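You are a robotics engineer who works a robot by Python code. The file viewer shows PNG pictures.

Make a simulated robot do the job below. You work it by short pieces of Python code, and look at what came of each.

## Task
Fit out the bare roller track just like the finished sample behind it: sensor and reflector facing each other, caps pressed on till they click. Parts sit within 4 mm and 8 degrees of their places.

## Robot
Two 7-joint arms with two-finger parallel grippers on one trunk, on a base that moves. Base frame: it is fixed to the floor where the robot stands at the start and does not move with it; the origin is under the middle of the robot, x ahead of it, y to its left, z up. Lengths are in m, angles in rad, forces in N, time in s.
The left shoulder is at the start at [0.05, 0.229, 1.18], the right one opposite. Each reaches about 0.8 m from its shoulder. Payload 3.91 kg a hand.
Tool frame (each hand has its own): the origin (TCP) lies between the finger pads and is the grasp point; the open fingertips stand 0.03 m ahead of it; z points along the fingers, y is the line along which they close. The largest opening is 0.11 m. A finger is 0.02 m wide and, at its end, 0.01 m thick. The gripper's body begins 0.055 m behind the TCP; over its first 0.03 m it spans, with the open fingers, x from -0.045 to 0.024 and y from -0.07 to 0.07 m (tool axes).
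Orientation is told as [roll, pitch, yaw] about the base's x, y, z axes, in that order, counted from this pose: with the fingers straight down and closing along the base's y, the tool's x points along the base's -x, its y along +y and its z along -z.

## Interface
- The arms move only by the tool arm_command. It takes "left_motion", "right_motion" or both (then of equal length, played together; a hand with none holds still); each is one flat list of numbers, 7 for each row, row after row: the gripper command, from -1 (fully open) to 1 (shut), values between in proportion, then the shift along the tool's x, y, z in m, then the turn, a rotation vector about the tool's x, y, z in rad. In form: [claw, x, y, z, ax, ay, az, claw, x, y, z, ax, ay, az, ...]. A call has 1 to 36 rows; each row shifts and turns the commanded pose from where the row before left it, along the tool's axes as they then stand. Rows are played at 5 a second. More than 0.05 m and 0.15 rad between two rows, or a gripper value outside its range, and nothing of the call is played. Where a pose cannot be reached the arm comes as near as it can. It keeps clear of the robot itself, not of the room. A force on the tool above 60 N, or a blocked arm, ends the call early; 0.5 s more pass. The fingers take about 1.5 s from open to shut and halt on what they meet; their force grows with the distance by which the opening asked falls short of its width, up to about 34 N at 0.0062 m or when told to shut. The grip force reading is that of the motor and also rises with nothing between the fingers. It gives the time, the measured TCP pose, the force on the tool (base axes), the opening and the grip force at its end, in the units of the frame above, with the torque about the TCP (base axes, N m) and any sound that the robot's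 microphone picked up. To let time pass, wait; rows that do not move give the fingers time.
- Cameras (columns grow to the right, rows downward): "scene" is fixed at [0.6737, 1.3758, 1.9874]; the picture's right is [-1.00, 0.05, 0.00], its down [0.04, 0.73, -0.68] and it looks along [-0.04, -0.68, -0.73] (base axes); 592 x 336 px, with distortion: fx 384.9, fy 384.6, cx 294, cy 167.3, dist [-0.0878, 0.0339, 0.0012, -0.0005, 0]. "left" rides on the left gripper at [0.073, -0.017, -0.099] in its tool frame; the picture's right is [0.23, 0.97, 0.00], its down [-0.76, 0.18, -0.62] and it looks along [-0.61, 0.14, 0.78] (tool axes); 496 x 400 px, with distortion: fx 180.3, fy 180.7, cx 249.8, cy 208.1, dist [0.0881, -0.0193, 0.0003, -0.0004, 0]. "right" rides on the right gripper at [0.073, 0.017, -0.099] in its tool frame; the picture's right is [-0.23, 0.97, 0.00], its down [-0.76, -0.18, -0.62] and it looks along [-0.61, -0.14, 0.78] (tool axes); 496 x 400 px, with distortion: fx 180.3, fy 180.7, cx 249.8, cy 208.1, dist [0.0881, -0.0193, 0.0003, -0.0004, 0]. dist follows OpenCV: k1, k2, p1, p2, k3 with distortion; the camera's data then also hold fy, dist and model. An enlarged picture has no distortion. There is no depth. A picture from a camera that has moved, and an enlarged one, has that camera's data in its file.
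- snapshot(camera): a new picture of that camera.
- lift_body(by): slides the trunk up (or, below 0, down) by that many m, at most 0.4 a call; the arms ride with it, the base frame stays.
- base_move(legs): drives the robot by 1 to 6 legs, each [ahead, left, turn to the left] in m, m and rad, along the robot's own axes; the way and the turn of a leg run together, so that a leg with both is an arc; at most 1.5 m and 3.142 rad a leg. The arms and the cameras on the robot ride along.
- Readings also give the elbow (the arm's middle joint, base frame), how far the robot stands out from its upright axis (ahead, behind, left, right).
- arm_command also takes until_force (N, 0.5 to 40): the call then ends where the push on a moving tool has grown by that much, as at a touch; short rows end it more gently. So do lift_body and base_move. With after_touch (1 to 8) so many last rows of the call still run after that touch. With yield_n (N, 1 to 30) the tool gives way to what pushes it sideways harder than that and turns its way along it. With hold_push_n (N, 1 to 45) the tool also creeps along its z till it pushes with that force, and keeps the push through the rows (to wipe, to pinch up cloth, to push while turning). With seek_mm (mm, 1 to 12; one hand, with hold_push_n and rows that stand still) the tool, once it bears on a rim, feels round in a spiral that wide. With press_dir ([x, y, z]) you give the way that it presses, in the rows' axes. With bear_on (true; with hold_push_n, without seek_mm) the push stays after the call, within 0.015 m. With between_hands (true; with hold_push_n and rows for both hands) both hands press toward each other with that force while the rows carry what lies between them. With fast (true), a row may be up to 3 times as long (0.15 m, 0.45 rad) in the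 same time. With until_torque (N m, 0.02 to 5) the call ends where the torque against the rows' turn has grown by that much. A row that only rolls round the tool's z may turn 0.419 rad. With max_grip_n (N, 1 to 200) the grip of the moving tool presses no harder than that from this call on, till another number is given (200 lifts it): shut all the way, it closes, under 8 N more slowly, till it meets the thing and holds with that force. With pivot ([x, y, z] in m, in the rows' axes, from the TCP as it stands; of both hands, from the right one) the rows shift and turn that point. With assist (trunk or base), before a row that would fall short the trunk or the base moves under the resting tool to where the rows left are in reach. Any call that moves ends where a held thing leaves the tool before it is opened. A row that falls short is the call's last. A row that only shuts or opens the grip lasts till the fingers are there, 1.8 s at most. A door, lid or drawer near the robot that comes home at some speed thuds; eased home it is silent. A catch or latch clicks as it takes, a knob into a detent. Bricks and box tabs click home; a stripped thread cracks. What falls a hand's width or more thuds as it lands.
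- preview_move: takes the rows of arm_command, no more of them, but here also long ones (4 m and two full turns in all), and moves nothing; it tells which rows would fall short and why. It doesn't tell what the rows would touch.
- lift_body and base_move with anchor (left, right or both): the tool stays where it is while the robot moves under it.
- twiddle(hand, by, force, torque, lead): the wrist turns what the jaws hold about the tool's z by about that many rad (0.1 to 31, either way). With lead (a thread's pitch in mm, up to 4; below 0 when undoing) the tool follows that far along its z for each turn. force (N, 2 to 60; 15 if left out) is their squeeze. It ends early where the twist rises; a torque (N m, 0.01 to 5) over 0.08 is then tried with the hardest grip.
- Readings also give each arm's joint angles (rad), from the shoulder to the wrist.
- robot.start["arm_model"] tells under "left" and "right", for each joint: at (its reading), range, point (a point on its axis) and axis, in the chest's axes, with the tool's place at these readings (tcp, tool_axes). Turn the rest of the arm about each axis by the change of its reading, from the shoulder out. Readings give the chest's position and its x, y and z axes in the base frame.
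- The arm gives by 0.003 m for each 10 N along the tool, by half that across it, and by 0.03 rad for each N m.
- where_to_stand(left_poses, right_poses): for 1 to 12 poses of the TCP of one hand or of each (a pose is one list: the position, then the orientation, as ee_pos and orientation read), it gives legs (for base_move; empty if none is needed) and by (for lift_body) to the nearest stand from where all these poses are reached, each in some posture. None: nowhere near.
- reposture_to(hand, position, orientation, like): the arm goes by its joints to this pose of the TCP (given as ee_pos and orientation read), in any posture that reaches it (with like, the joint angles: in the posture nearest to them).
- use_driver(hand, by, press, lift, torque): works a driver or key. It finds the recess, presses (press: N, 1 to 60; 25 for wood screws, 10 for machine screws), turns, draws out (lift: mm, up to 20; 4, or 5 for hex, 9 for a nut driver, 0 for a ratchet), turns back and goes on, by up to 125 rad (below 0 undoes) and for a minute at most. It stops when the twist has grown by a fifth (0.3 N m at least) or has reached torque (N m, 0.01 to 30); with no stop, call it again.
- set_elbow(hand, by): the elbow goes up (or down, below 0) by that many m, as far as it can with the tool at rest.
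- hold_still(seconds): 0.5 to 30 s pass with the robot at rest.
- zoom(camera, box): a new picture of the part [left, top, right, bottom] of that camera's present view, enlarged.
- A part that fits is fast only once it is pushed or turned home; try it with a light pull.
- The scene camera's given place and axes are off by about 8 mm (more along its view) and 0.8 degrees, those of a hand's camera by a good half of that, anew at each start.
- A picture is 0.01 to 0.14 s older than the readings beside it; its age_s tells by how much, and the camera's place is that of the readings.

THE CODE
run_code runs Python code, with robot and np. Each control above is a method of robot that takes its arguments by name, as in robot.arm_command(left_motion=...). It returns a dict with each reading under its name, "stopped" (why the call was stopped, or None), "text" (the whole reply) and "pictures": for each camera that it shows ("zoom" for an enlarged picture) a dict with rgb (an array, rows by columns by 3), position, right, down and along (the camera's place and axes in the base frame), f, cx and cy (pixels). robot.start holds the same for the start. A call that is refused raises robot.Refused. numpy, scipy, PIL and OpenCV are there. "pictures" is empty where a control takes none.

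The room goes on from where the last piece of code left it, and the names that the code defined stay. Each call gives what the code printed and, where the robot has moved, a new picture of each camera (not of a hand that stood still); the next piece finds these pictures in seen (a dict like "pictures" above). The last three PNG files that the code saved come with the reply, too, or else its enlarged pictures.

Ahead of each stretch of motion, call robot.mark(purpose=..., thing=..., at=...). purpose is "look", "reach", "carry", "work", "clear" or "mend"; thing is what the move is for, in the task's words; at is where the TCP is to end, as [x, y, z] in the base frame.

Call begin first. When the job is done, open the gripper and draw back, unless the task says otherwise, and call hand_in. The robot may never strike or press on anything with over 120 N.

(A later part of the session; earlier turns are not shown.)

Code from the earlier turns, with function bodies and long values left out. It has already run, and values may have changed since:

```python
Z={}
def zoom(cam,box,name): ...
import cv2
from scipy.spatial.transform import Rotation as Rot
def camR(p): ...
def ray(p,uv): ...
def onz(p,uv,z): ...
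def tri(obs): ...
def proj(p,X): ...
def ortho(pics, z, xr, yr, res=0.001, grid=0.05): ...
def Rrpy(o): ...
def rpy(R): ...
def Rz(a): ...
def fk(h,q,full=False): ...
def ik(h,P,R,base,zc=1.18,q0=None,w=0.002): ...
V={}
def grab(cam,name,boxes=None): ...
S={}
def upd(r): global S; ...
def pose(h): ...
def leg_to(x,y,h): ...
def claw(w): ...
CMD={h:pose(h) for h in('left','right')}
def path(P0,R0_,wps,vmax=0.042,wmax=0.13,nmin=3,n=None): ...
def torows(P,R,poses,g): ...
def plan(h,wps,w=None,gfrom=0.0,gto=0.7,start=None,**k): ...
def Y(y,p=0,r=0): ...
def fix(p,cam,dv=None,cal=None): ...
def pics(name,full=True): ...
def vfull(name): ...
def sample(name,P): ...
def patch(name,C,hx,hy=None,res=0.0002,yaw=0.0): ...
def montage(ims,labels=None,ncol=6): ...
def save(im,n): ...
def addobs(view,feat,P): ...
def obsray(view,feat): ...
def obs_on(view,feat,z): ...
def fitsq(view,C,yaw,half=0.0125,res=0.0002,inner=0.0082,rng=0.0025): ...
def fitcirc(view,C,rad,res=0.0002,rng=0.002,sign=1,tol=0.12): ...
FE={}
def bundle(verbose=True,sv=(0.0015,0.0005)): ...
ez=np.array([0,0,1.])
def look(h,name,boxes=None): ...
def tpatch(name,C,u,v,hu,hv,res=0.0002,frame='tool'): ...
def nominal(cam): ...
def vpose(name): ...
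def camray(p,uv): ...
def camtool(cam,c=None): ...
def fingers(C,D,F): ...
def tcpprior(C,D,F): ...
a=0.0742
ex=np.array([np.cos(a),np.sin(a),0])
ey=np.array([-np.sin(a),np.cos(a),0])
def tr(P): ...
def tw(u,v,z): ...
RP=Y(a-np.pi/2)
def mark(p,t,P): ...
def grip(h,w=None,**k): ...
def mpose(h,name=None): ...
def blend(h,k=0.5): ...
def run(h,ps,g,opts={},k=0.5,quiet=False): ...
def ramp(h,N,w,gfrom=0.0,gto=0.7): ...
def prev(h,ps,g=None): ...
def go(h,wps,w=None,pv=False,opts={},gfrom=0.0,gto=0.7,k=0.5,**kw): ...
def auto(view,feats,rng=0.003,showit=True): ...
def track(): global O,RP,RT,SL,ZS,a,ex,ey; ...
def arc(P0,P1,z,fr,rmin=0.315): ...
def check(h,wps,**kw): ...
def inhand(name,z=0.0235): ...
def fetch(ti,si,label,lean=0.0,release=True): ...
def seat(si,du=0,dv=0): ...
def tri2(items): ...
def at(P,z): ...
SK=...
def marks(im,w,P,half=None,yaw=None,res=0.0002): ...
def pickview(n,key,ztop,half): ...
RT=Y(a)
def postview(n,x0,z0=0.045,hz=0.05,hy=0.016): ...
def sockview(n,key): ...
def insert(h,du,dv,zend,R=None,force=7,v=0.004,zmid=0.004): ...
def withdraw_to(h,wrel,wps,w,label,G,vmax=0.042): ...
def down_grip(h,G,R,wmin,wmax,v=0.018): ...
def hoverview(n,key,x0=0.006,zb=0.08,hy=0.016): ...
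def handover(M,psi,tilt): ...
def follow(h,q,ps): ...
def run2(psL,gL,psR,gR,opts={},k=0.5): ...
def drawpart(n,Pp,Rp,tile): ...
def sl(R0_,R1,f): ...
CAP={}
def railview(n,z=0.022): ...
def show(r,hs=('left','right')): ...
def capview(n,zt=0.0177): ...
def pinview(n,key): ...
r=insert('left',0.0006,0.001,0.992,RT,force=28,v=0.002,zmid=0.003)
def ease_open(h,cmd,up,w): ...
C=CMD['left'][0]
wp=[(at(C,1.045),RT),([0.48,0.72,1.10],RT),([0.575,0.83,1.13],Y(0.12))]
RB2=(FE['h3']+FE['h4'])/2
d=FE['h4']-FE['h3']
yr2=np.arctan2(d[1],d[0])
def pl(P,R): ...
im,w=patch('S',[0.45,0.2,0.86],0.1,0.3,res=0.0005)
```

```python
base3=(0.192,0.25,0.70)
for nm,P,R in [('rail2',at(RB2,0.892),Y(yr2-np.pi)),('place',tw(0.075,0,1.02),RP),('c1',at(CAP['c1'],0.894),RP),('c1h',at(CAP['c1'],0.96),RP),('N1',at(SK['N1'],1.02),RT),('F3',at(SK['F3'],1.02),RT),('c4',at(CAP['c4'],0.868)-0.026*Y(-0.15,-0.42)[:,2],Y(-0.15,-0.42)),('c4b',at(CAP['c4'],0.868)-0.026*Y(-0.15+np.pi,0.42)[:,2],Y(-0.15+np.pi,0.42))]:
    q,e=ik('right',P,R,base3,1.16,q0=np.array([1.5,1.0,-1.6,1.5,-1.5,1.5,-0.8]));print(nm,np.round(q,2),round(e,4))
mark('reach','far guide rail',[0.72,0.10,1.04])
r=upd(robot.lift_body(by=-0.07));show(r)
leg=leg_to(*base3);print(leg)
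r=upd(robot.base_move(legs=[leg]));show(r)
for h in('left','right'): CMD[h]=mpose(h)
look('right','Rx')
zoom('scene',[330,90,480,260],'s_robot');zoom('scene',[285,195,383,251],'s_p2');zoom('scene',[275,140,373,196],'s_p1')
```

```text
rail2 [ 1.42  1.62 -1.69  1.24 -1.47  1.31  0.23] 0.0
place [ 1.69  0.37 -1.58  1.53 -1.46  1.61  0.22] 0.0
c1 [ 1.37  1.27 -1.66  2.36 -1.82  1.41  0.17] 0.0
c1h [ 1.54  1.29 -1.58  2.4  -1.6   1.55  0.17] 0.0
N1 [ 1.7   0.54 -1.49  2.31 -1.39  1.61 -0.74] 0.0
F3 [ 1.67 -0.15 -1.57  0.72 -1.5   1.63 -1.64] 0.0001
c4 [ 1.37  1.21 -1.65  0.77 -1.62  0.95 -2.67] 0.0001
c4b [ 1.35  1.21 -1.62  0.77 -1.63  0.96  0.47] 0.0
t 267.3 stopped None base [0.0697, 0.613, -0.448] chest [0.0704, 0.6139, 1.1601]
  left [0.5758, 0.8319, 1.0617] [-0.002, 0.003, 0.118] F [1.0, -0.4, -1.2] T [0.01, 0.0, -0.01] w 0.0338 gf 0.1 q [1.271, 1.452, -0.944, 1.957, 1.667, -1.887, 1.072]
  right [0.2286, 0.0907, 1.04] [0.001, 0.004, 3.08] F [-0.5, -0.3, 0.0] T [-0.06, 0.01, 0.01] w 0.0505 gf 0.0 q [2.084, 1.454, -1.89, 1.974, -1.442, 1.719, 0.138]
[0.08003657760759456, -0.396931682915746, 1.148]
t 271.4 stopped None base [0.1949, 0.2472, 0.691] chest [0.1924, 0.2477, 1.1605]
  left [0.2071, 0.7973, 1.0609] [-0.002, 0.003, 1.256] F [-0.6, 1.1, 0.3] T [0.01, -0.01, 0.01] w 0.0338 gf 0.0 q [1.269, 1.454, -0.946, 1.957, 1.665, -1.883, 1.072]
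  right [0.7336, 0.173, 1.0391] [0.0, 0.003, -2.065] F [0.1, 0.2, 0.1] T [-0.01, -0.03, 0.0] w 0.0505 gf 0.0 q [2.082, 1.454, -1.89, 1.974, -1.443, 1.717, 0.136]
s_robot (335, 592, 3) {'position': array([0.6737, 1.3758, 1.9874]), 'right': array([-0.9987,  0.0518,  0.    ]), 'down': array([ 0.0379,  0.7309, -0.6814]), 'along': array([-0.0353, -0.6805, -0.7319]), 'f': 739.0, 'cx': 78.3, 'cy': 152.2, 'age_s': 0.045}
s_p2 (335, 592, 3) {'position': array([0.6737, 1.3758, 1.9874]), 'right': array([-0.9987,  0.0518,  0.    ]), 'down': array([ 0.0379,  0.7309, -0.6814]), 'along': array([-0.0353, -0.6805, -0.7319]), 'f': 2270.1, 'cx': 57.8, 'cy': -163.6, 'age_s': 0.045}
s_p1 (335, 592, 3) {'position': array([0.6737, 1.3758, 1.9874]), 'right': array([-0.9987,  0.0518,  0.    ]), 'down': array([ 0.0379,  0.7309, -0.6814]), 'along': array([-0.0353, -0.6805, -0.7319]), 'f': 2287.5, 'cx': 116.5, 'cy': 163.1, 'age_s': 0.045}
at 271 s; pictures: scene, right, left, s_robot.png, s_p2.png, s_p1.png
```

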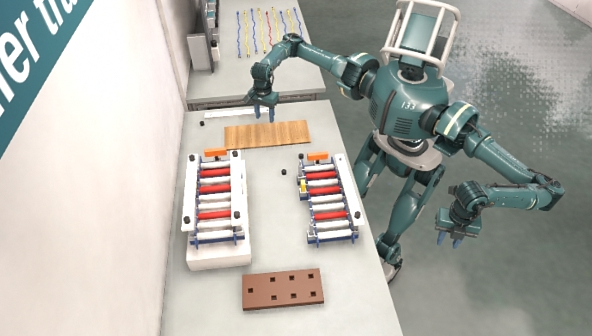

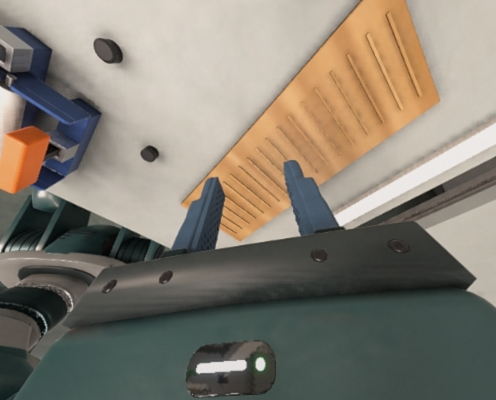

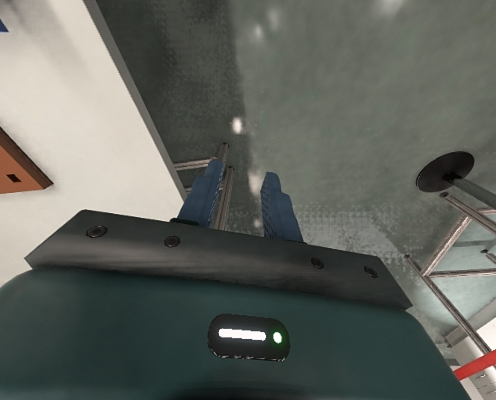

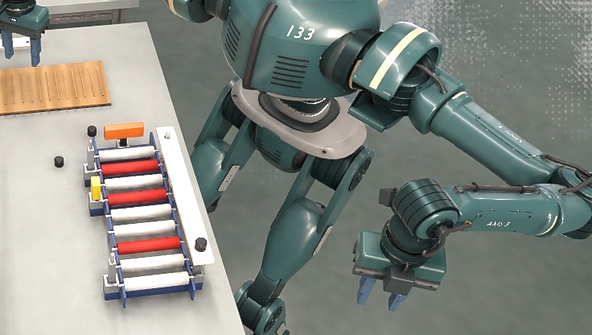

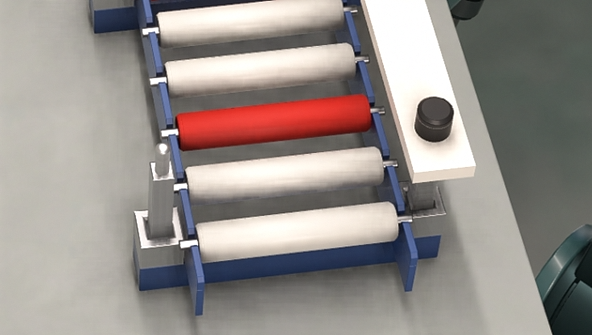

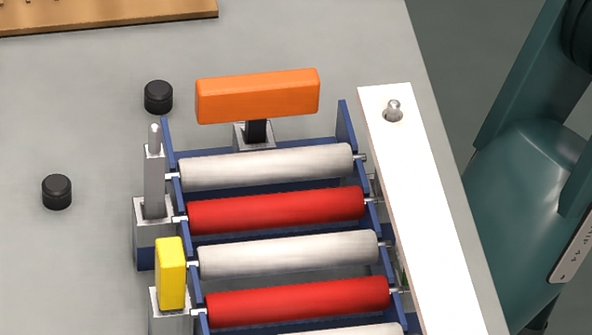

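```python
RP2=Y(yr2-np.pi)
mark('reach','far guide rail',at(RB2,0.892))
wp=[([0.82,0.03,1.03],Y(-2.7)),(at(RB2,1.0),RP2)]
check('right',wp);go('right',wp,w=0.05)
look('right','Ry',[[180,0,304,100],[190,80,314,180],[200,160,300,240],[60,0,184,100],[60,80,184,180],[100,140,224,240],[0,0,124,100]])
ims=[]
for f in('h3',):
    im,w=patch('Ry',FE[f],0.03,0.025,res=0.00012,yaw=yr2);marks(im,w,FE[f],0.0047,res=0.00012);ims.append(im)
im,w=patch('Ry',at(RB2,0.870),0.17,0.03,res=0.0003,yaw=yr2);marks(im,w,at(RB2,0.87),(0.161,0.017),res=0.0003)
save(ims[0],'m');save(np.ascontiguousarray(np.rot90(im)),'m2')
P,R=vpose('Ry');print(P,R.T@(RB2-P),rpy(R))
```

```text
t 273.8 stopped None base [0.1951, 0.2471, 0.691] chest [0.1927, 0.2474, 1.1605]
  right [0.8635, -0.0605, 0.9997] [-0.003, 0.003, -3.074] F [0.2, -0.7, -0.5] T [0.01, 0.02, -0.01] w 0.0505 gf 0.2 q [1.936, 1.642, -1.799, 1.271, -1.632, 1.689, 0.253]
   rows 10 P [ 0.8634 -0.0611  1.0002] err mm [-0.9 -1.   0.2] rot mrad [ 4.1 -1.9 -4. ]
[ 0.8634 -0.0618  1.0007] [ 0.0009 -0.0009  0.1334] [-0.0049  0.0014 -3.0755]
at 274 s; pictures: scene, right, m.png, m2.png
```

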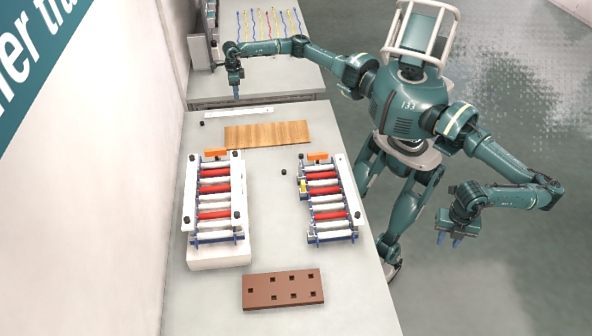

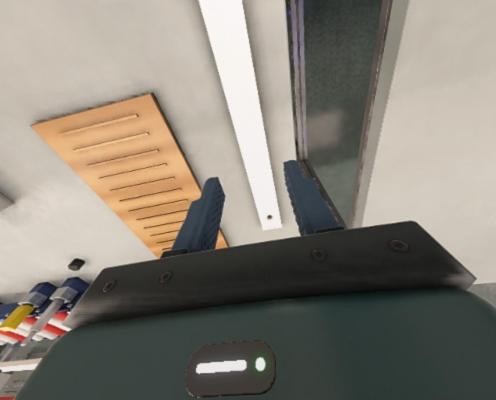

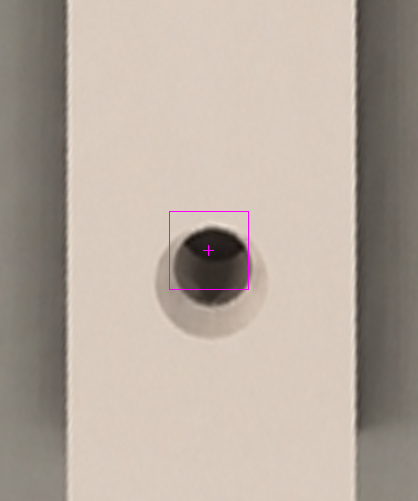

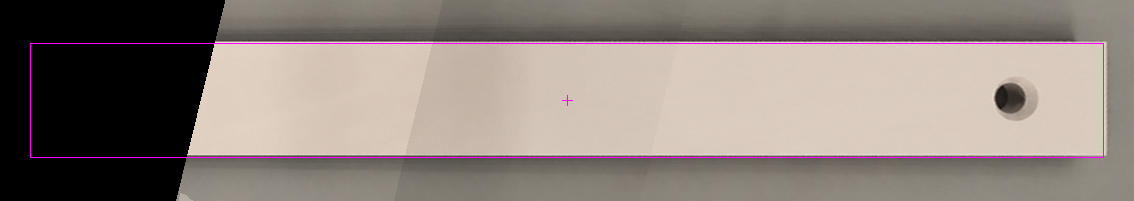

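```python
C=CMD['right'][0];G=at(C+0.0004*ey+0.0003*ex,0.8925)
down_grip('right',G,RP2,0.030,0.036,v=0.022)
look('right','Rz',[[180,0,304,100],[190,80,314,180],[190,150,314,250],[60,0,184,100],[60,80,184,180]])
save(railview('Rz',0.023),'m2');P,R=vpose('Rz');Pg,Rg=mpose('right');print(P,R.T@(RB2-P),Rg.T@(RB2-Pg),rpy(R),rpy(Rg))
# tray corner seen from above and from the grip ties the two poses together
tc=FE['t1']+0.3675*ex-0.15*ey;ims=[]
for n in('Ry','Rz','S'):
    im,w=patch(n,tc,0.012,res=0.0001,yaw=a);marks(im,w,tc,res=0.0001);ims.append(im)
save(montage(ims,['Ry','Rz','S'],3),'m')
```

```text
t 276.5 stopped None base [0.1951, 0.2471, 0.691] chest [0.1928, 0.2473, 1.1605]
  right [0.8638, -0.0594, 0.8919] [0.006, -0.002, -3.07] F [-0.6, 0.1, 0.0] T [-0.01, 0.01, 0.03] w 0.0334 gf 33.9 q [1.717, 1.609, -1.976, 1.243, -1.496, 1.326, 0.246]
   rows 9 P [ 0.8641 -0.06    0.8917] err mm [-0.1  0.2 -0.8] rot mrad [-4.9  0.7  1.1]
[ 0.8643 -0.0606  0.8915] [ 0.0001 -0.0005  0.0243] [0.0003 0.0001 0.0245] [ 0.0036 -0.0002 -3.0692] [ 0.0048 -0.0011 -3.0696]
at 277 s; pictures: scene, right, m2.png, m.png
```

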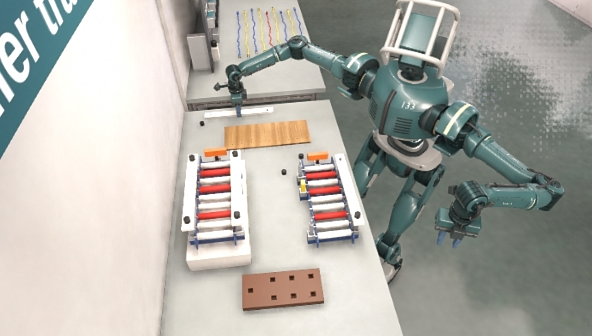

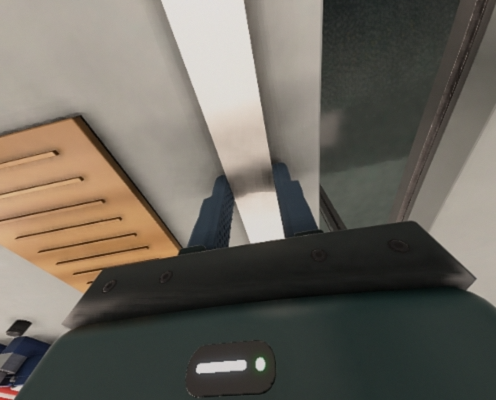

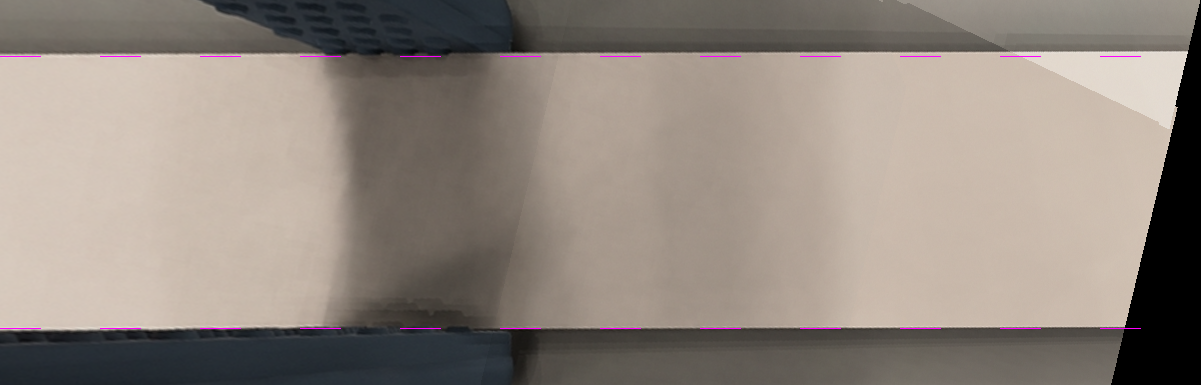

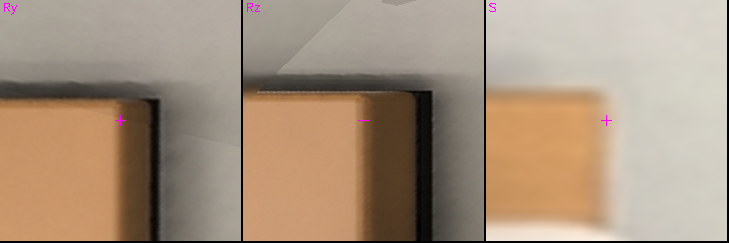

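```python
e=Rot.from_matrix(RP2.T@Rg).as_rotvec();e[2]=0.0025   # keep the tilt it was gripped with; undo its slight skew
Rrail=RP@Rot.from_rotvec(e).as_matrix();print(e,rpy(Rrail))
H=tw(0.0752,-0.0001,1.0165);C=CMD['right'][0]
mark('carry','far guide rail',at(H,0.991))
wp=[(at(C,0.945),RP2),(at(C-0.04*ex+0.04*ey,1.01),Y(-2.85)),([0.70,0.13,1.045],Y(-2.05)),([0.625,0.31,1.05],Y(-1.56)),(at(H-0.012*ey,1.042),Rrail),(H,Rrail)]
check('right',wp,vmax=0.033,wmax=0.11);go('right',wp,vmax=0.033,wmax=0.11)
look('right','RA',[[180,0,304,100],[190,80,314,180],[190,150,314,250],[90,0,214,100],[90,80,214,180]])
zoom('scene',[270,140,368,196],'s_p1');zoom('scene',[270,190,368,246],'s_p2')
V['S4']={'cam':'scene','full':robot.snapshot(camera='scene')['pictures']['scene'],'tiles':[Z['s_p1'],Z['s_p2']]}
P,R=vpose('RA');Pm,Rm=mpose('right')
for nm,(p,r_) in(('cam',(P,R)),('mean',(Pm,Rm))):
    print(nm,[tr(p+r_@np.array([x+0.0001,-0.0002-0.0025*x,0.0216])) for x in(0.133,-0.133)])
ims=[]
for n,key,z in(('S4','F3',0.9949),('S4','F1',0.9949),('S4','F3',0.9849),('S4','F3',ZS)):
    im,w=patch(n,at(SK[key],z),0.025,0.038,res=0.00012,yaw=a);marks(im,w,at(SK[key],z),(0.017,0.028) if z>0.97 else 0.0125,res=0.00012);ims.append(im)
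save(montage(ims,None,2),'m')
im,w=patch('RA',tw(0.0,0.02,0.919),0.075,0.075,res=0.00015,yaw=a)
for k in range(9):
    for u in(0.0597,-0.0597): marks(im,w,tw(u,-0.152+0.038*k+0.019,0.919),(0.002,0.0129),res=0.00015)
save(np.vstack([railview('RA',0.0216)[:,:1001],im[:300],im[750:]]),'m2')
```

```text
[-0.0048 -0.0011  0.0025] [ 0.0048 -0.0011 -1.4988]
t 282.6 stopped None base [0.1951, 0.2471, 0.691] chest [0.192, 0.2483, 1.1608]
  right [0.5963, 0.5179, 1.0156] [-0.001, -0.002, -1.499] F [-0.1, 0.5, -1.4] T [0.0, 0.02, 0.0] w 0.0334 gf 34.3 q [1.778, 0.344, -1.714, 1.513, -1.372, 1.513, 0.201]
   rows 28 P [0.5964 0.5185 1.0158] err mm [ 0.6 -0.2 -0.7] rot mrad [-2.   4.6  0.2]
s_p1 (335, 592, 3) {'position': array([0.6737, 1.3758, 1.9874]), 'right': array([-0.9987,  0.0518,  0.    ]), 'down': array([ 0.0379,  0.7309, -0.6814]), 'along': array([-0.0353, -0.6805, -0.7319]), 'f': 2287.5, 'cx': 146.5, 'cy': 163.1, 'age_s': 0.027}
s_p2 (335, 592, 3) {'position': array([0.6737, 1.3758, 1.9874]), 'right': array([-0.9987,  0.0518,  0.    ]), 'down': array([ 0.0379,  0.7309, -0.6814]), 'along': array([-0.0353, -0.6805, -0.7319]), 'f': 2277.0, 'cx': 146.7, 'cy': -134.4, 'age_s': 0.027}
cam [array([0.0757, 0.1333, 0.9939]), array([ 0.0758, -0.1327,  0.9948])]
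mean [array([0.0755, 0.1327, 0.9938]), array([ 0.0756, -0.1333,  0.9945])]
at 283 s; pictures: scene, right, s_p2.png, m.png, m2.png
```

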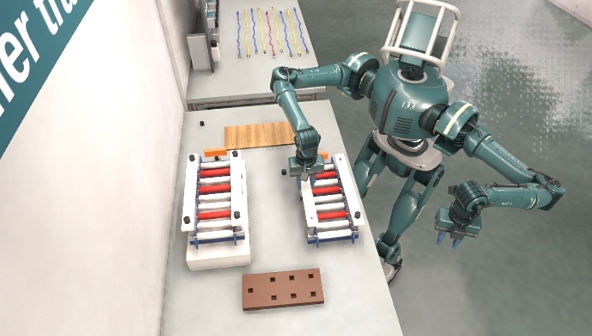

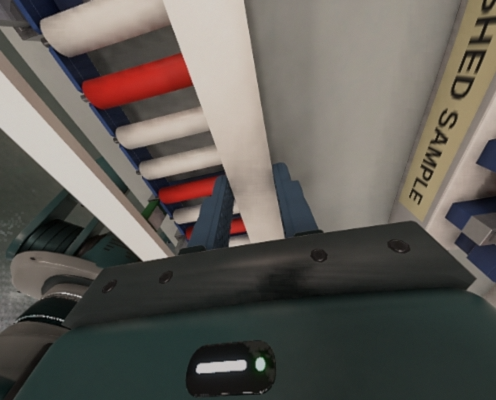

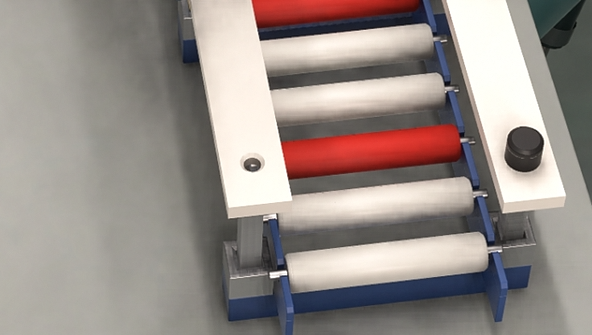

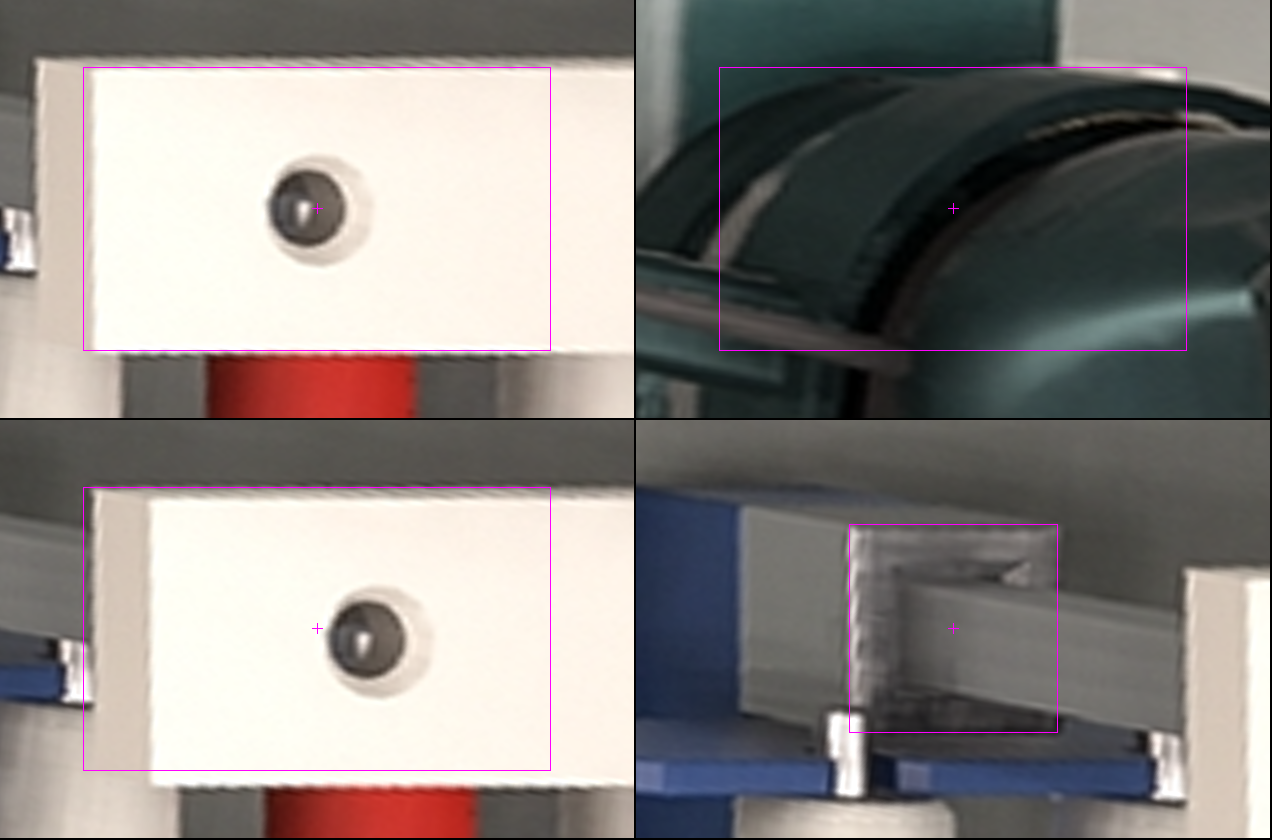

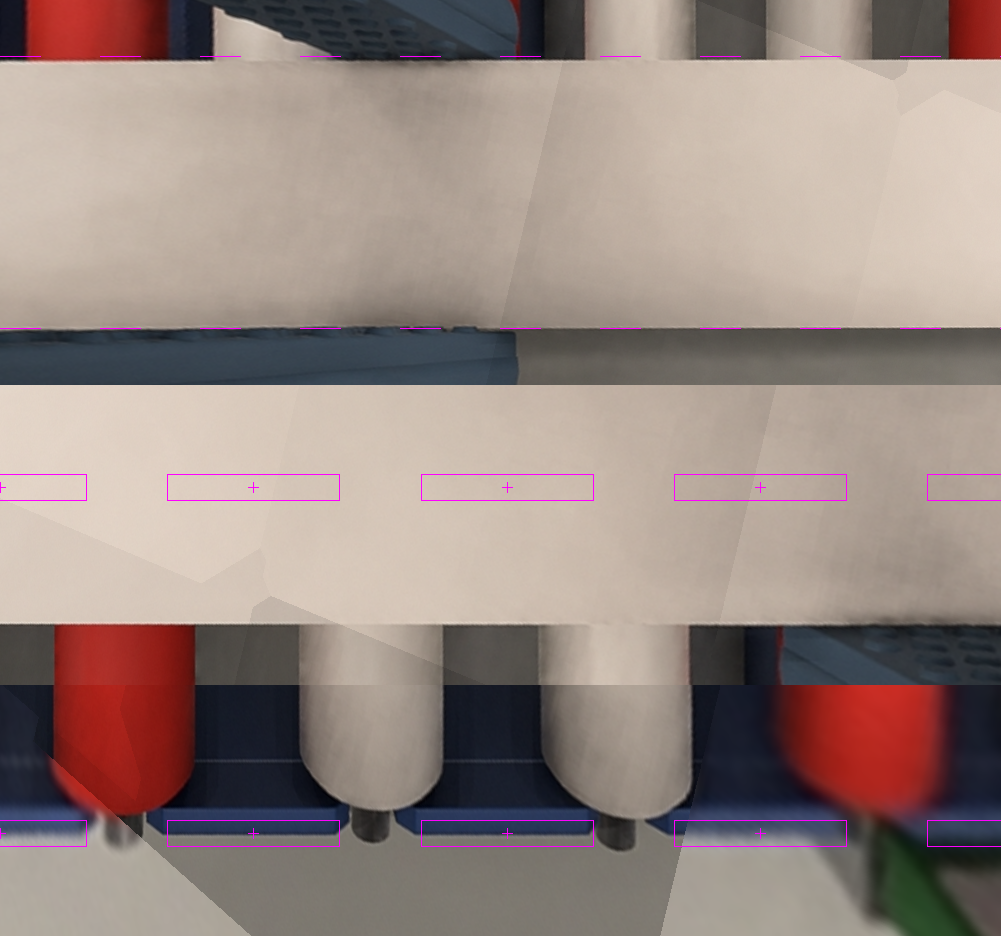

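```python
r=insert('right',-0.0003,-0.0012,0.9893,Rrail,v=0.0035,zmid=0.002)
look('right','RB',[[180,0,304,100],[190,80,314,180],[190,150,314,250]])
save(railview('RB',0.023),'m2')
zoom('scene',[270,190,368,246],'s_p2')
```

```text
t 285.6 stopped stopped in row 11 (right hand): the force on the tool changed by as much as was asked; the commanded pose now lies on the row's line, as far along as the tool got base [0.1951, 0.2471, 0.691] chest [0.1919, 0.2483, 1.1608]
  right [0.5961, 0.5196, 0.9929] [0.002, -0.002, -1.499] F [-0.3, -0.1, 0.3] T [-0.05, -0.01, 0.03] w 0.0334 gf 33.2 q [1.74, 0.339, -1.735, 1.517, -1.407, 1.477, 0.206]
   rows 11 P [0.5964 0.519  0.9928] err mm [ 0.  -0.9  3.5] rot mrad [-1.   2.3  0.5]
s_p2 (335, 592, 3) {'position': array([0.6737, 1.3758, 1.9874]), 'right': array([-0.9987,  0.0518,  0.    ]), 'down': array([ 0.0379,  0.7309, -0.6814]), 'along': array([-0.0353, -0.6805, -0.7319]), 'f': 2277.0, 'cx': 146.7, 'cy': -134.4, 'age_s': 0.047}
at 286 s; pictures: scene, right, m2.png, s_p2.png
```

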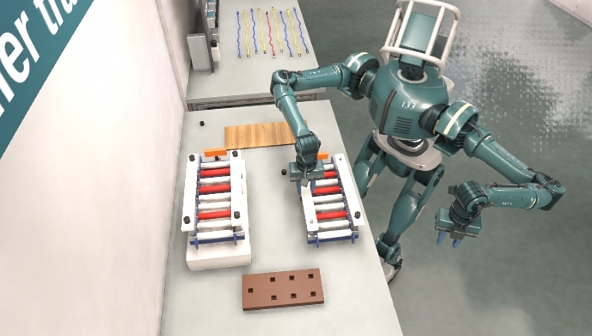

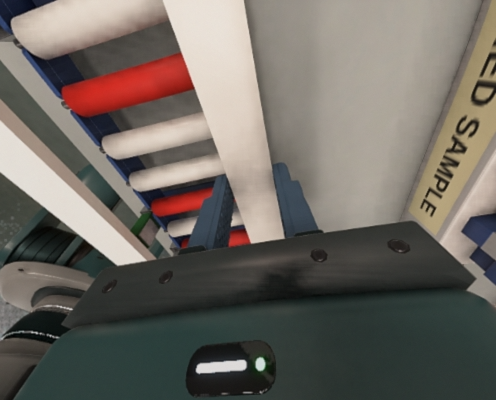

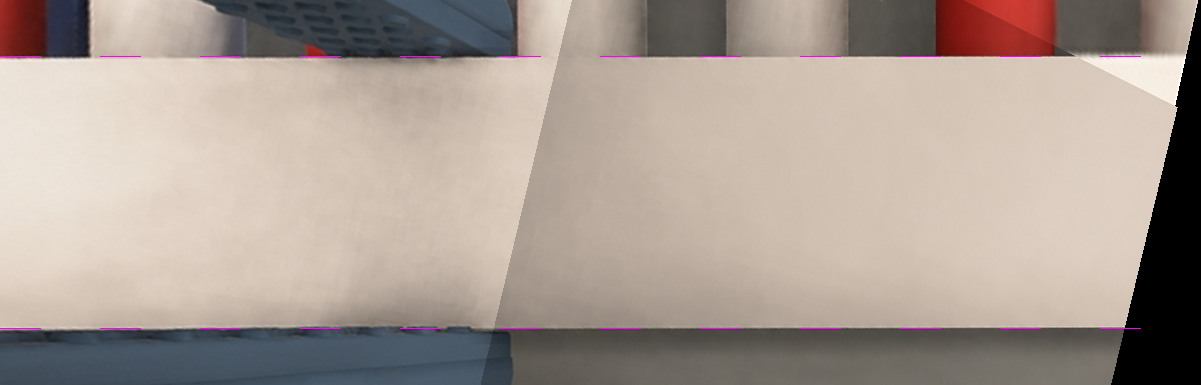

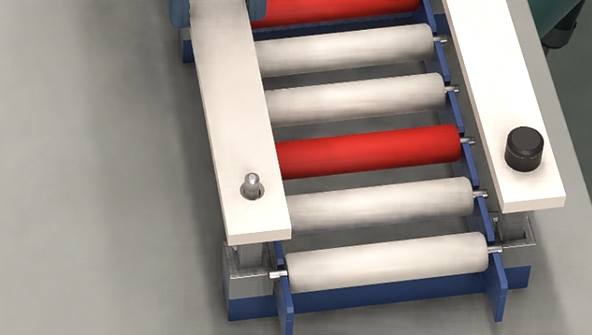

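```python
C=CMD['right'][0];RC2=Y(-1.15);Hc=at(CAP['c2'],0.945)
withdraw_to('right',0.05,[(at(C,1.03),Rrail),(at(C+0.03*ex-0.06*ey,1.045),Y(-1.4)),(at(Hc,1.01),RC2),(Hc,RC2)],0.034,'cap (far right)',at(CAP['c2'],0.894),vmax=0.033)
look('right','RC',[[205,105,288,172],[100,0,224,100],[60,60,184,160]])
def capfind(n,key,z=0.8762):
    P,rad=fitcirc(n,at(CAP[key],z),0.0077,rng=0.003,sign=0,tol=0.03,res=0.00015)
    im,w=patch(n,at(CAP[key],z),0.018,res=0.0001);im=cv2.convertScaleAbs(im,alpha=1.6);X=P-w(0,0);cv2.circle(im,(int(round(-X[1]/0.0001)),int(round(-X[0]/0.0001))),int(rad/0.0001),(255,0,255),1)
    Ph,R=vpose(n);print('cap',P,rad,'minus hand',P-Ph,'CMD',CMD['right'][0]);return im,P-Ph
im,dc=capfind('RC','c2');save(im,'m')
zoom('scene',[270,140,368,196],'s_p1')
```

```text
t 286.4 stopped None base [0.1951, 0.2471, 0.691] chest [0.192, 0.2483, 1.1608]
  right [0.5961, 0.5196, 0.9929] [0.002, -0.002, -1.499] F [0.1, 0.3, -0.7] T [0.0, 0.0, -0.02] w 0.0506 gf 0.0 q [1.74, 0.339, -1.735, 1.517, -1.407, 1.477, 0.206]
t 289.7 stopped None base [0.1951, 0.2471, 0.691] chest [0.1923, 0.2479, 1.1632]
  right [0.667, 0.3332, 0.9444] [0.002, 0.005, -1.149] F [0.5, -0.3, 0.0] T [0.03, -0.07, 0.0] w 0.034 gf 0.0 q [1.66, 0.981, -1.775, 1.974, -1.58, 1.428, -0.307]
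   rows 14 P [0.6674 0.3326 0.9446] err mm [-0.7  0.6 -0.4] rot mrad [ 4.6 -1.2  0.9]
cap [0.6687 0.3318 0.8762] 0.007932959449386285 minus hand [ 0.0009 -0.0001 -0.0686] CMD [0.6677 0.3322 0.9448]
s_p1 (335, 592, 3) {'position': array([0.6737, 1.3758, 1.9874]), 'right': array([-0.9987,  0.0518,  0.    ]), 'down': array([ 0.0379,  0.7309, -0.6814]), 'along': array([-0.0353, -0.6805, -0.7319]), 'f': 2287.5, 'cx': 146.5, 'cy': 163.1, 'age_s': 0.036}
at 290 s; pictures: scene, right, m.png, s_p1.png
```

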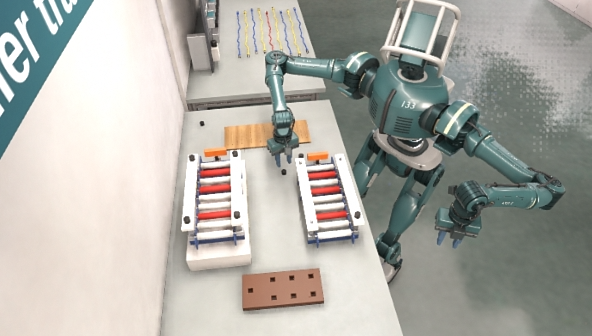

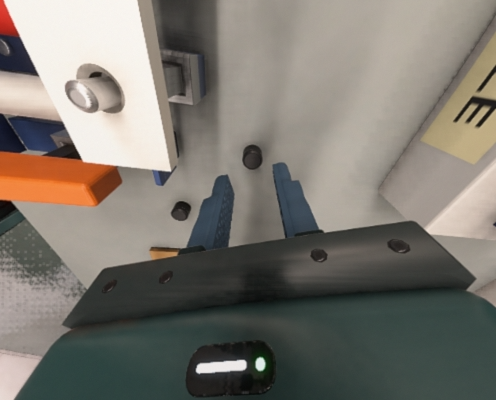

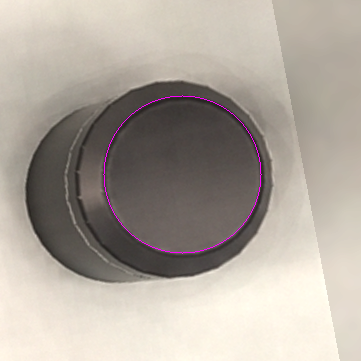

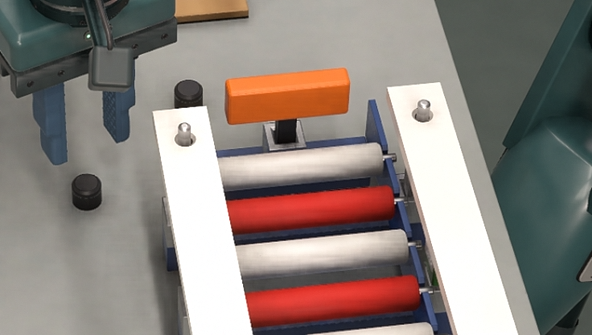

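```python
V['RC']['tiles']+=[robot.zoom(camera='right',box=b)['pictures']['zoom'] for b in([50,50,140,125],[130,40,220,115])]
V['S5']={'cam':'scene','full':robot.snapshot(camera='scene')['pictures']['scene'],'tiles':[Z['s_p1'],robot.zoom(camera='scene',box=[270,190,368,246])['pictures']['zoom']]}
ims=[];lab=[]
for key,n in(('F1','RC'),('F1','S5'),('N1','S5'),('F3','S5')):
    col=[]
    for z,hf in((0.969,0.0066),(0.9795,0.004)):
        im,w=patch(n,at(SK[key],z),0.018,res=0.00012,yaw=a);marks(im,w,at(SK[key],z),hf,res=0.00012);col.append(im)
    ims.append(np.vstack(col));lab.append(key+n)
save(montage(ims,lab,6),'m3')
G=at(CMD['right'][0]+dc,0.894)
down_grip('right',G,RC2,0.016,0.022,v=0.014)
C=CMD['right'][0];H=at(SK['F1'],1.0185)
mark('carry','cap (far right)',at(H,1.003))
wp=[(at(C,0.97),RC2),(at(C+0.1*(H-C),1.02),RC2),(at(H,1.03),RC2),(H,RC2)]
check('right',wp,vmax=0.028);go('right',wp,vmax=0.028)
def caphover(n,key,h='right',zt=0.0177):
    look(h,n,[[205,120,288,200],[190,70,300,160],[170,130,310,240]])
    save(cv2.convertScaleAbs(capview(n,zt),alpha=1.5),'m2');save(pinview(n,key),'m')
    P,R=vpose(n);print(np.round((tr(P+R@np.array([0,0,0.034]))-tr(at(SK[key],0.9795)))*1000,1),rpy(R))
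caphover('RD','F1')
```

```text
t 291.6 stopped None base [0.1951, 0.2471, 0.691] chest [0.1919, 0.2484, 1.1619]
  right [0.6674, 0.3325, 0.8943] [0.003, -0.001, -1.15] F [-0.8, -0.9, 0.4] T [-0.01, -0.02, 0.0] w 0.0192 gf 34.2 q [1.592, 0.953, -1.854, 1.939, -1.66, 1.319, -0.302]
   rows 7 P [0.6678 0.3332 0.8945] err mm [-0.8  1.1  0.5] rot mrad [ 0.3 -2.5 -0.1]
t 294.5 stopped None base [0.1951, 0.2471, 0.691] chest [0.194, 0.2481, 1.1617]
  right [0.6058, 0.3858, 1.0189] [0.003, -0.001, -1.15] F [-0.2, 0.2, -0.5] T [-0.03, 0.03, -0.04] w 0.0192 gf 34.0 q [1.801, 0.77, -1.688, 1.99, -1.405, 1.545, -0.091]
   rows 13 P [0.6059 0.3863 1.0186] err mm [0.4 0.1 0.1] rot mrad [ 0.5 -3.2 -0.5]
[0.7 0.5 4.8] [ 0.0032 -0.0007 -1.1511]
at 295 s; pictures: scene, right, m3.png, m2.png, m.png
```

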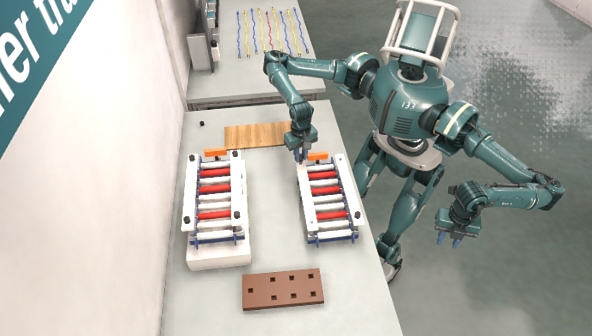

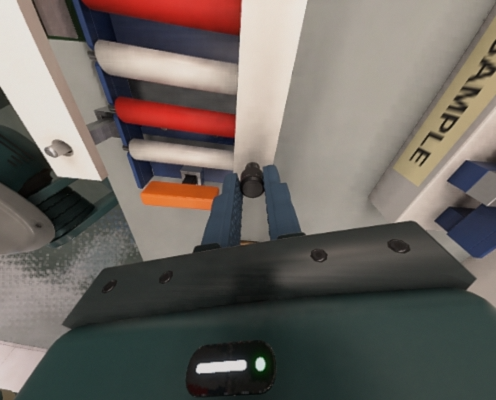

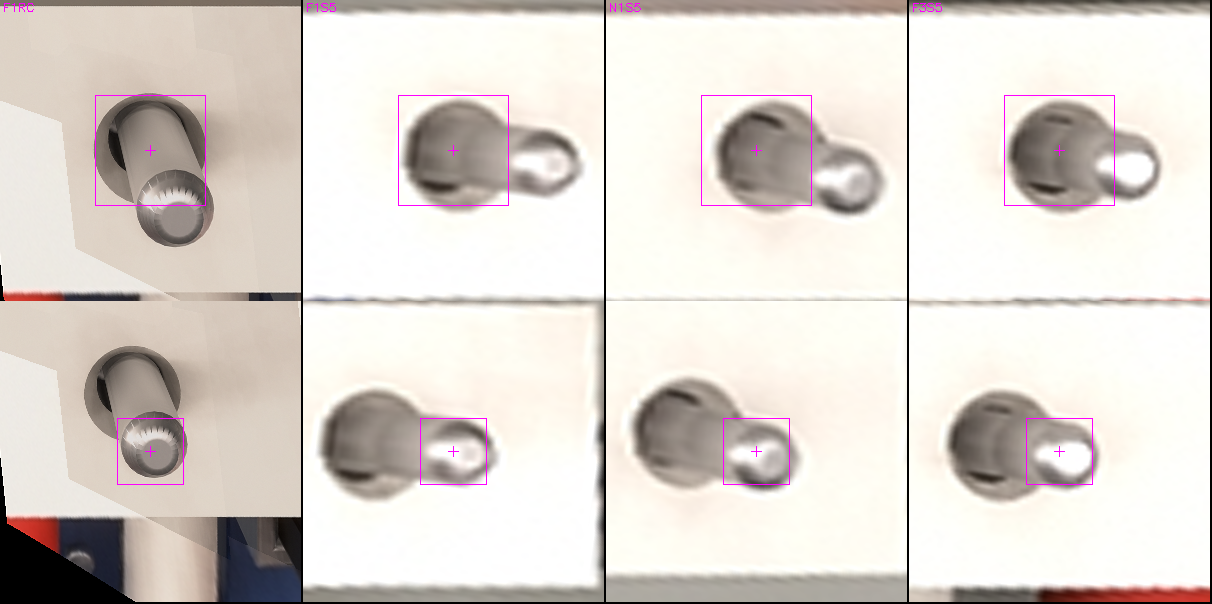

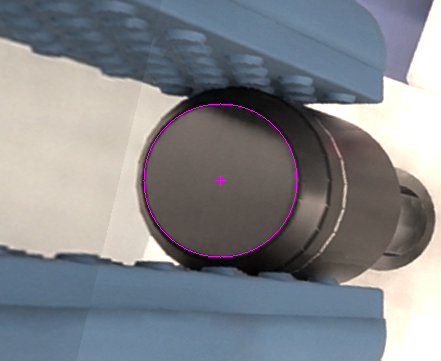

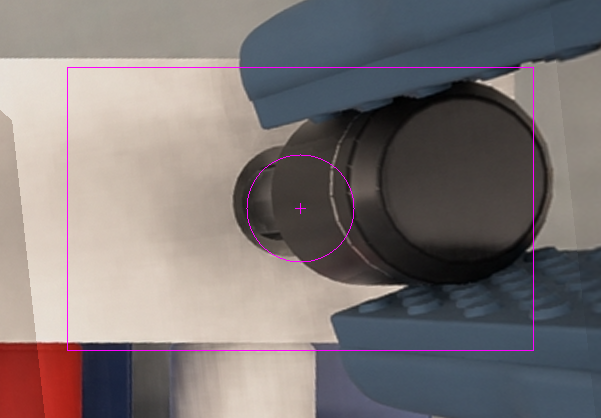

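```python
def presscap(h,du,dv,zend,label,R=None):
    C,Rc=CMD[h];R=Rc if R is None else R;t=C-du*ex-dv*ey
    mark('work',label+', pressed on till it clicks',at(t,zend+0.011))
    ps=path(C,Rc,[(at(t,C[2]-0.003),R),(at(t,zend),R)],vmax=0.0025)
    r=run(h,ps,1.0,{'until_force':30},k=0.0);return r
r=presscap('right',-0.0003,-0.0003,0.9925,'cap (far right)',RC2)
look('right','RE',[[205,120,288,200],[170,130,310,240]]);save(pinview('RE','F1'),'m')
```

```text
t 297.5 stopped None base [0.195, 0.2471, 0.691] chest [0.1911, 0.2477, 1.1615]
  right [0.6046, 0.3882, 1.0046] [0.011, 0.006, -1.15] F [-1.0, -0.2, 25.4] T [-0.08, 0.03, -0.01] w 0.0192 gf 33.5 q [1.768, 0.77, -1.7, 1.995, -1.447, 1.515, -0.087]
   >> heard: snap
   rows 13 P [0.6052 0.388  1.0046] err mm [-0.9  1.5 12.1] rot mrad [ 9.6 -7.6  0.1]
at 298 s; pictures: scene, right, m.png
```

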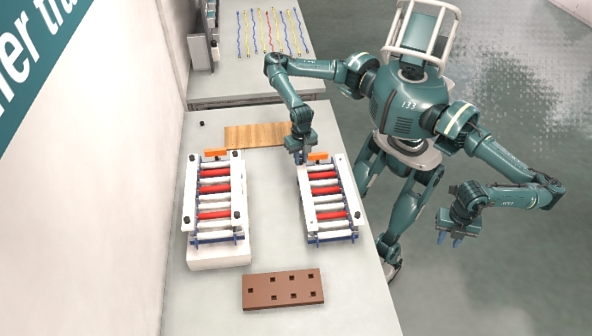

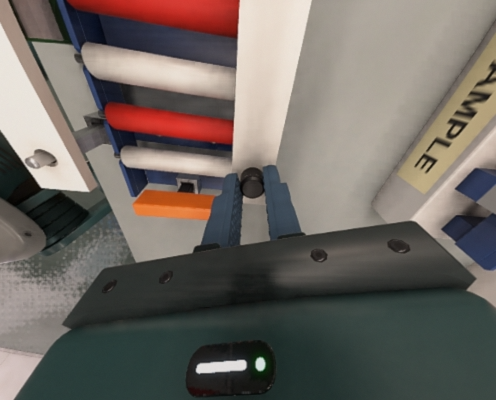

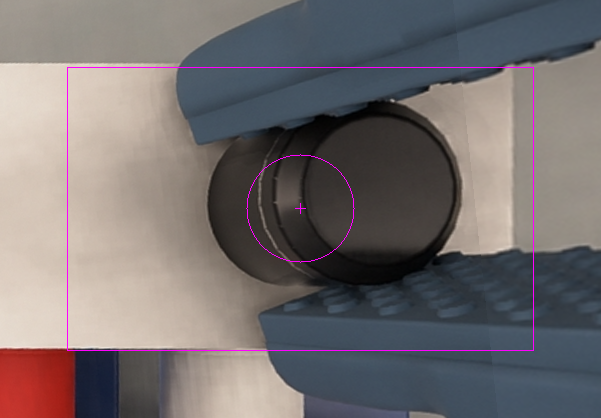

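```python
mark('clear','cap (far right)',at(SK['F1'],1.04))
ease_open('right',CMD['right'],0.0103,0.034)
C=CMD['right'][0];RC1=Y(-1.8);Hc=at(CAP['c1'],0.945)
mark('reach','cap (near right)',at(CAP['c1'],0.894))
wp=[(at(C,1.03),RC2),(at(C-0.06*ey+0.005*ex,1.04),Y(-1.45)),(at(Hc+0.003*ex,1.0),RC1),(Hc,RC1)]
check('right',wp,vmax=0.03);go('right',wp,vmax=0.03)
look('right','RF',[[205,105,288,172]])
im,dc=capfind('RF','c1');save(im,'m')
```

```text
t 298.3 stopped None base [0.1951, 0.2471, 0.691] chest [0.1917, 0.2482, 1.1639]
  right [0.6048, 0.3879, 1.0049] [0.005, 0.003, -1.151] F [1.2, 1.2, 2.6] T [0.18, -0.03, -0.01] w 0.0192 gf 34.1 q [1.777, 0.77, -1.712, 1.997, -1.442, 1.508, -0.086]
   rows 3 P [0.6058 0.3879 1.0044] err mm [-0.2  1.3  1.6] rot mrad [ 6.  -3.8 -0.3]
t 298.9 stopped None base [0.1951, 0.2471, 0.691] chest [0.1918, 0.2482, 1.164]
  right [0.6043, 0.3863, 1.0026] [0.003, -0.004, -1.151] F [-0.7, 0.3, -0.1] T [0.05, 0.02, 0.02] w 0.034 gf 0.1 q [1.775, 0.768, -1.716, 1.995, -1.442, 1.511, -0.086]
t 301.8 stopped None base [0.1951, 0.2471, 0.691] chest [0.1928, 0.2479, 1.1591]
  right [0.5938, 0.2495, 0.9445] [-0.003, -0.002, -1.798] F [0.4, 1.8, -0.2] T [-0.03, -0.02, -0.01] w 0.034 gf 0.1 q [1.707, 1.253, -1.822, 2.386, -1.628, 1.456, 0.48]
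   rows 12 P [0.5939 0.2489 0.9441] err mm [-0.5  1.7 -0.9] rot mrad [-0.8  3.2  1.4]
cap [0.5941 0.2479 0.8762] 0.007608236045000191 minus hand [ 0.0002 -0.0004 -0.0675] CMD [0.5941 0.2481 0.9446]
at 302 s; pictures: scene, right, m.png
```

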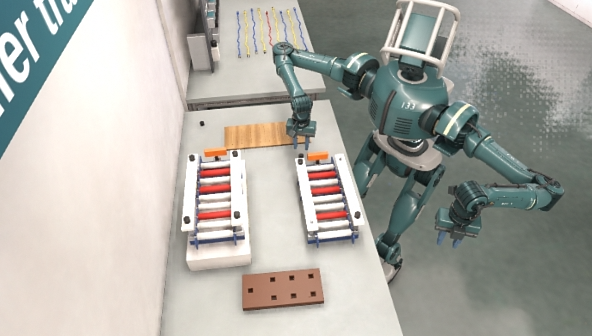

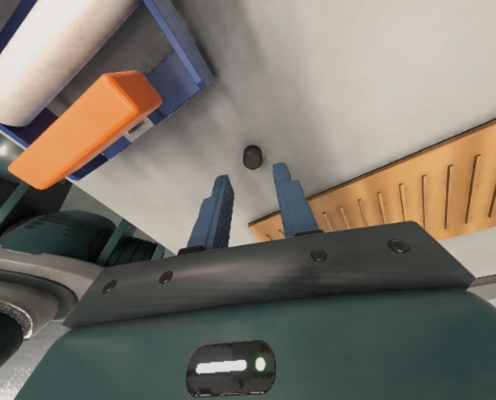

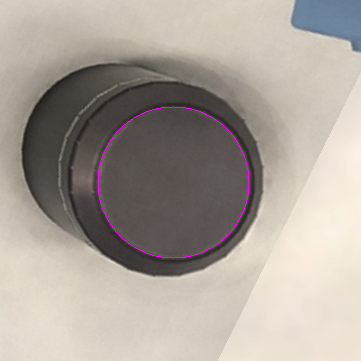

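```python
G=at(CMD['right'][0]+dc,0.894)
down_grip('right',G,RC1,0.016,0.022,v=0.014)
C=CMD['right'][0];H=at(SK['N1']-0.0004*ex-0.0006*ey,1.0185);RN=Y(-1.5)
mark('carry','cap (near right)',at(H,1.003))
wp=[(at(C,0.97),RC1),(at(C+0.012*ey,1.025),RC1),([0.545,0.335,1.04],Y(-1.62)),(at(H,1.033),RN),(H,RN)]
check('right',wp,vmax=0.03);go('right',wp,vmax=0.03)
caphover('RG','N1')
ims=[]
for n in('RD','RE'):
  for z,hf in((0.969,0.0066),(0.9795,0.004)):
    im,w=patch(n,at(SK['N1'],z),0.018,res=0.00012,yaw=a);marks(im,w,at(SK['N1'],z),hf,res=0.00012);ims.append(im)
save(montage(ims,None,4),'m3')
```

```text
t 303.8 stopped None base [0.1951, 0.2471, 0.691] chest [0.1927, 0.2479, 1.1591]
  right [0.5947, 0.2478, 0.8952] [-0.003, 0.0, -1.798] F [0.3, -0.7, -0.3] T [0.0, 0.0, -0.01] w 0.0187 gf 34.1 q [1.576, 1.232, -1.888, 2.351, -1.791, 1.347, 0.492]
   rows 7 P [0.5943 0.2475 0.8946] err mm [-0.  -0.2  0.6] rot mrad [0.5 3.  1.7]
t 307.4 stopped None base [0.1951, 0.2471, 0.691] chest [0.1923, 0.2477, 1.156]
  right [0.4564, 0.3734, 1.018] [0.004, 0.0, -1.503] F [0.0, 0.6, 0.7] T [0.02, -0.01, 0.01] w 0.0184 gf 33.8 q [1.88, 0.531, -1.655, 2.3, -1.325, 1.452, 0.798]
   rows 16 P [0.4564 0.3731 1.0183] err mm [ 0.8 -1.3 -0.2] rot mrad [ 0.7 -2.8 -2.9]
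[ 0.4 -2.3  5.1] [ 0.0017  0.0011 -1.5028]
at 307 s; pictures: scene, right, m2.png, m.png, m3.png
```

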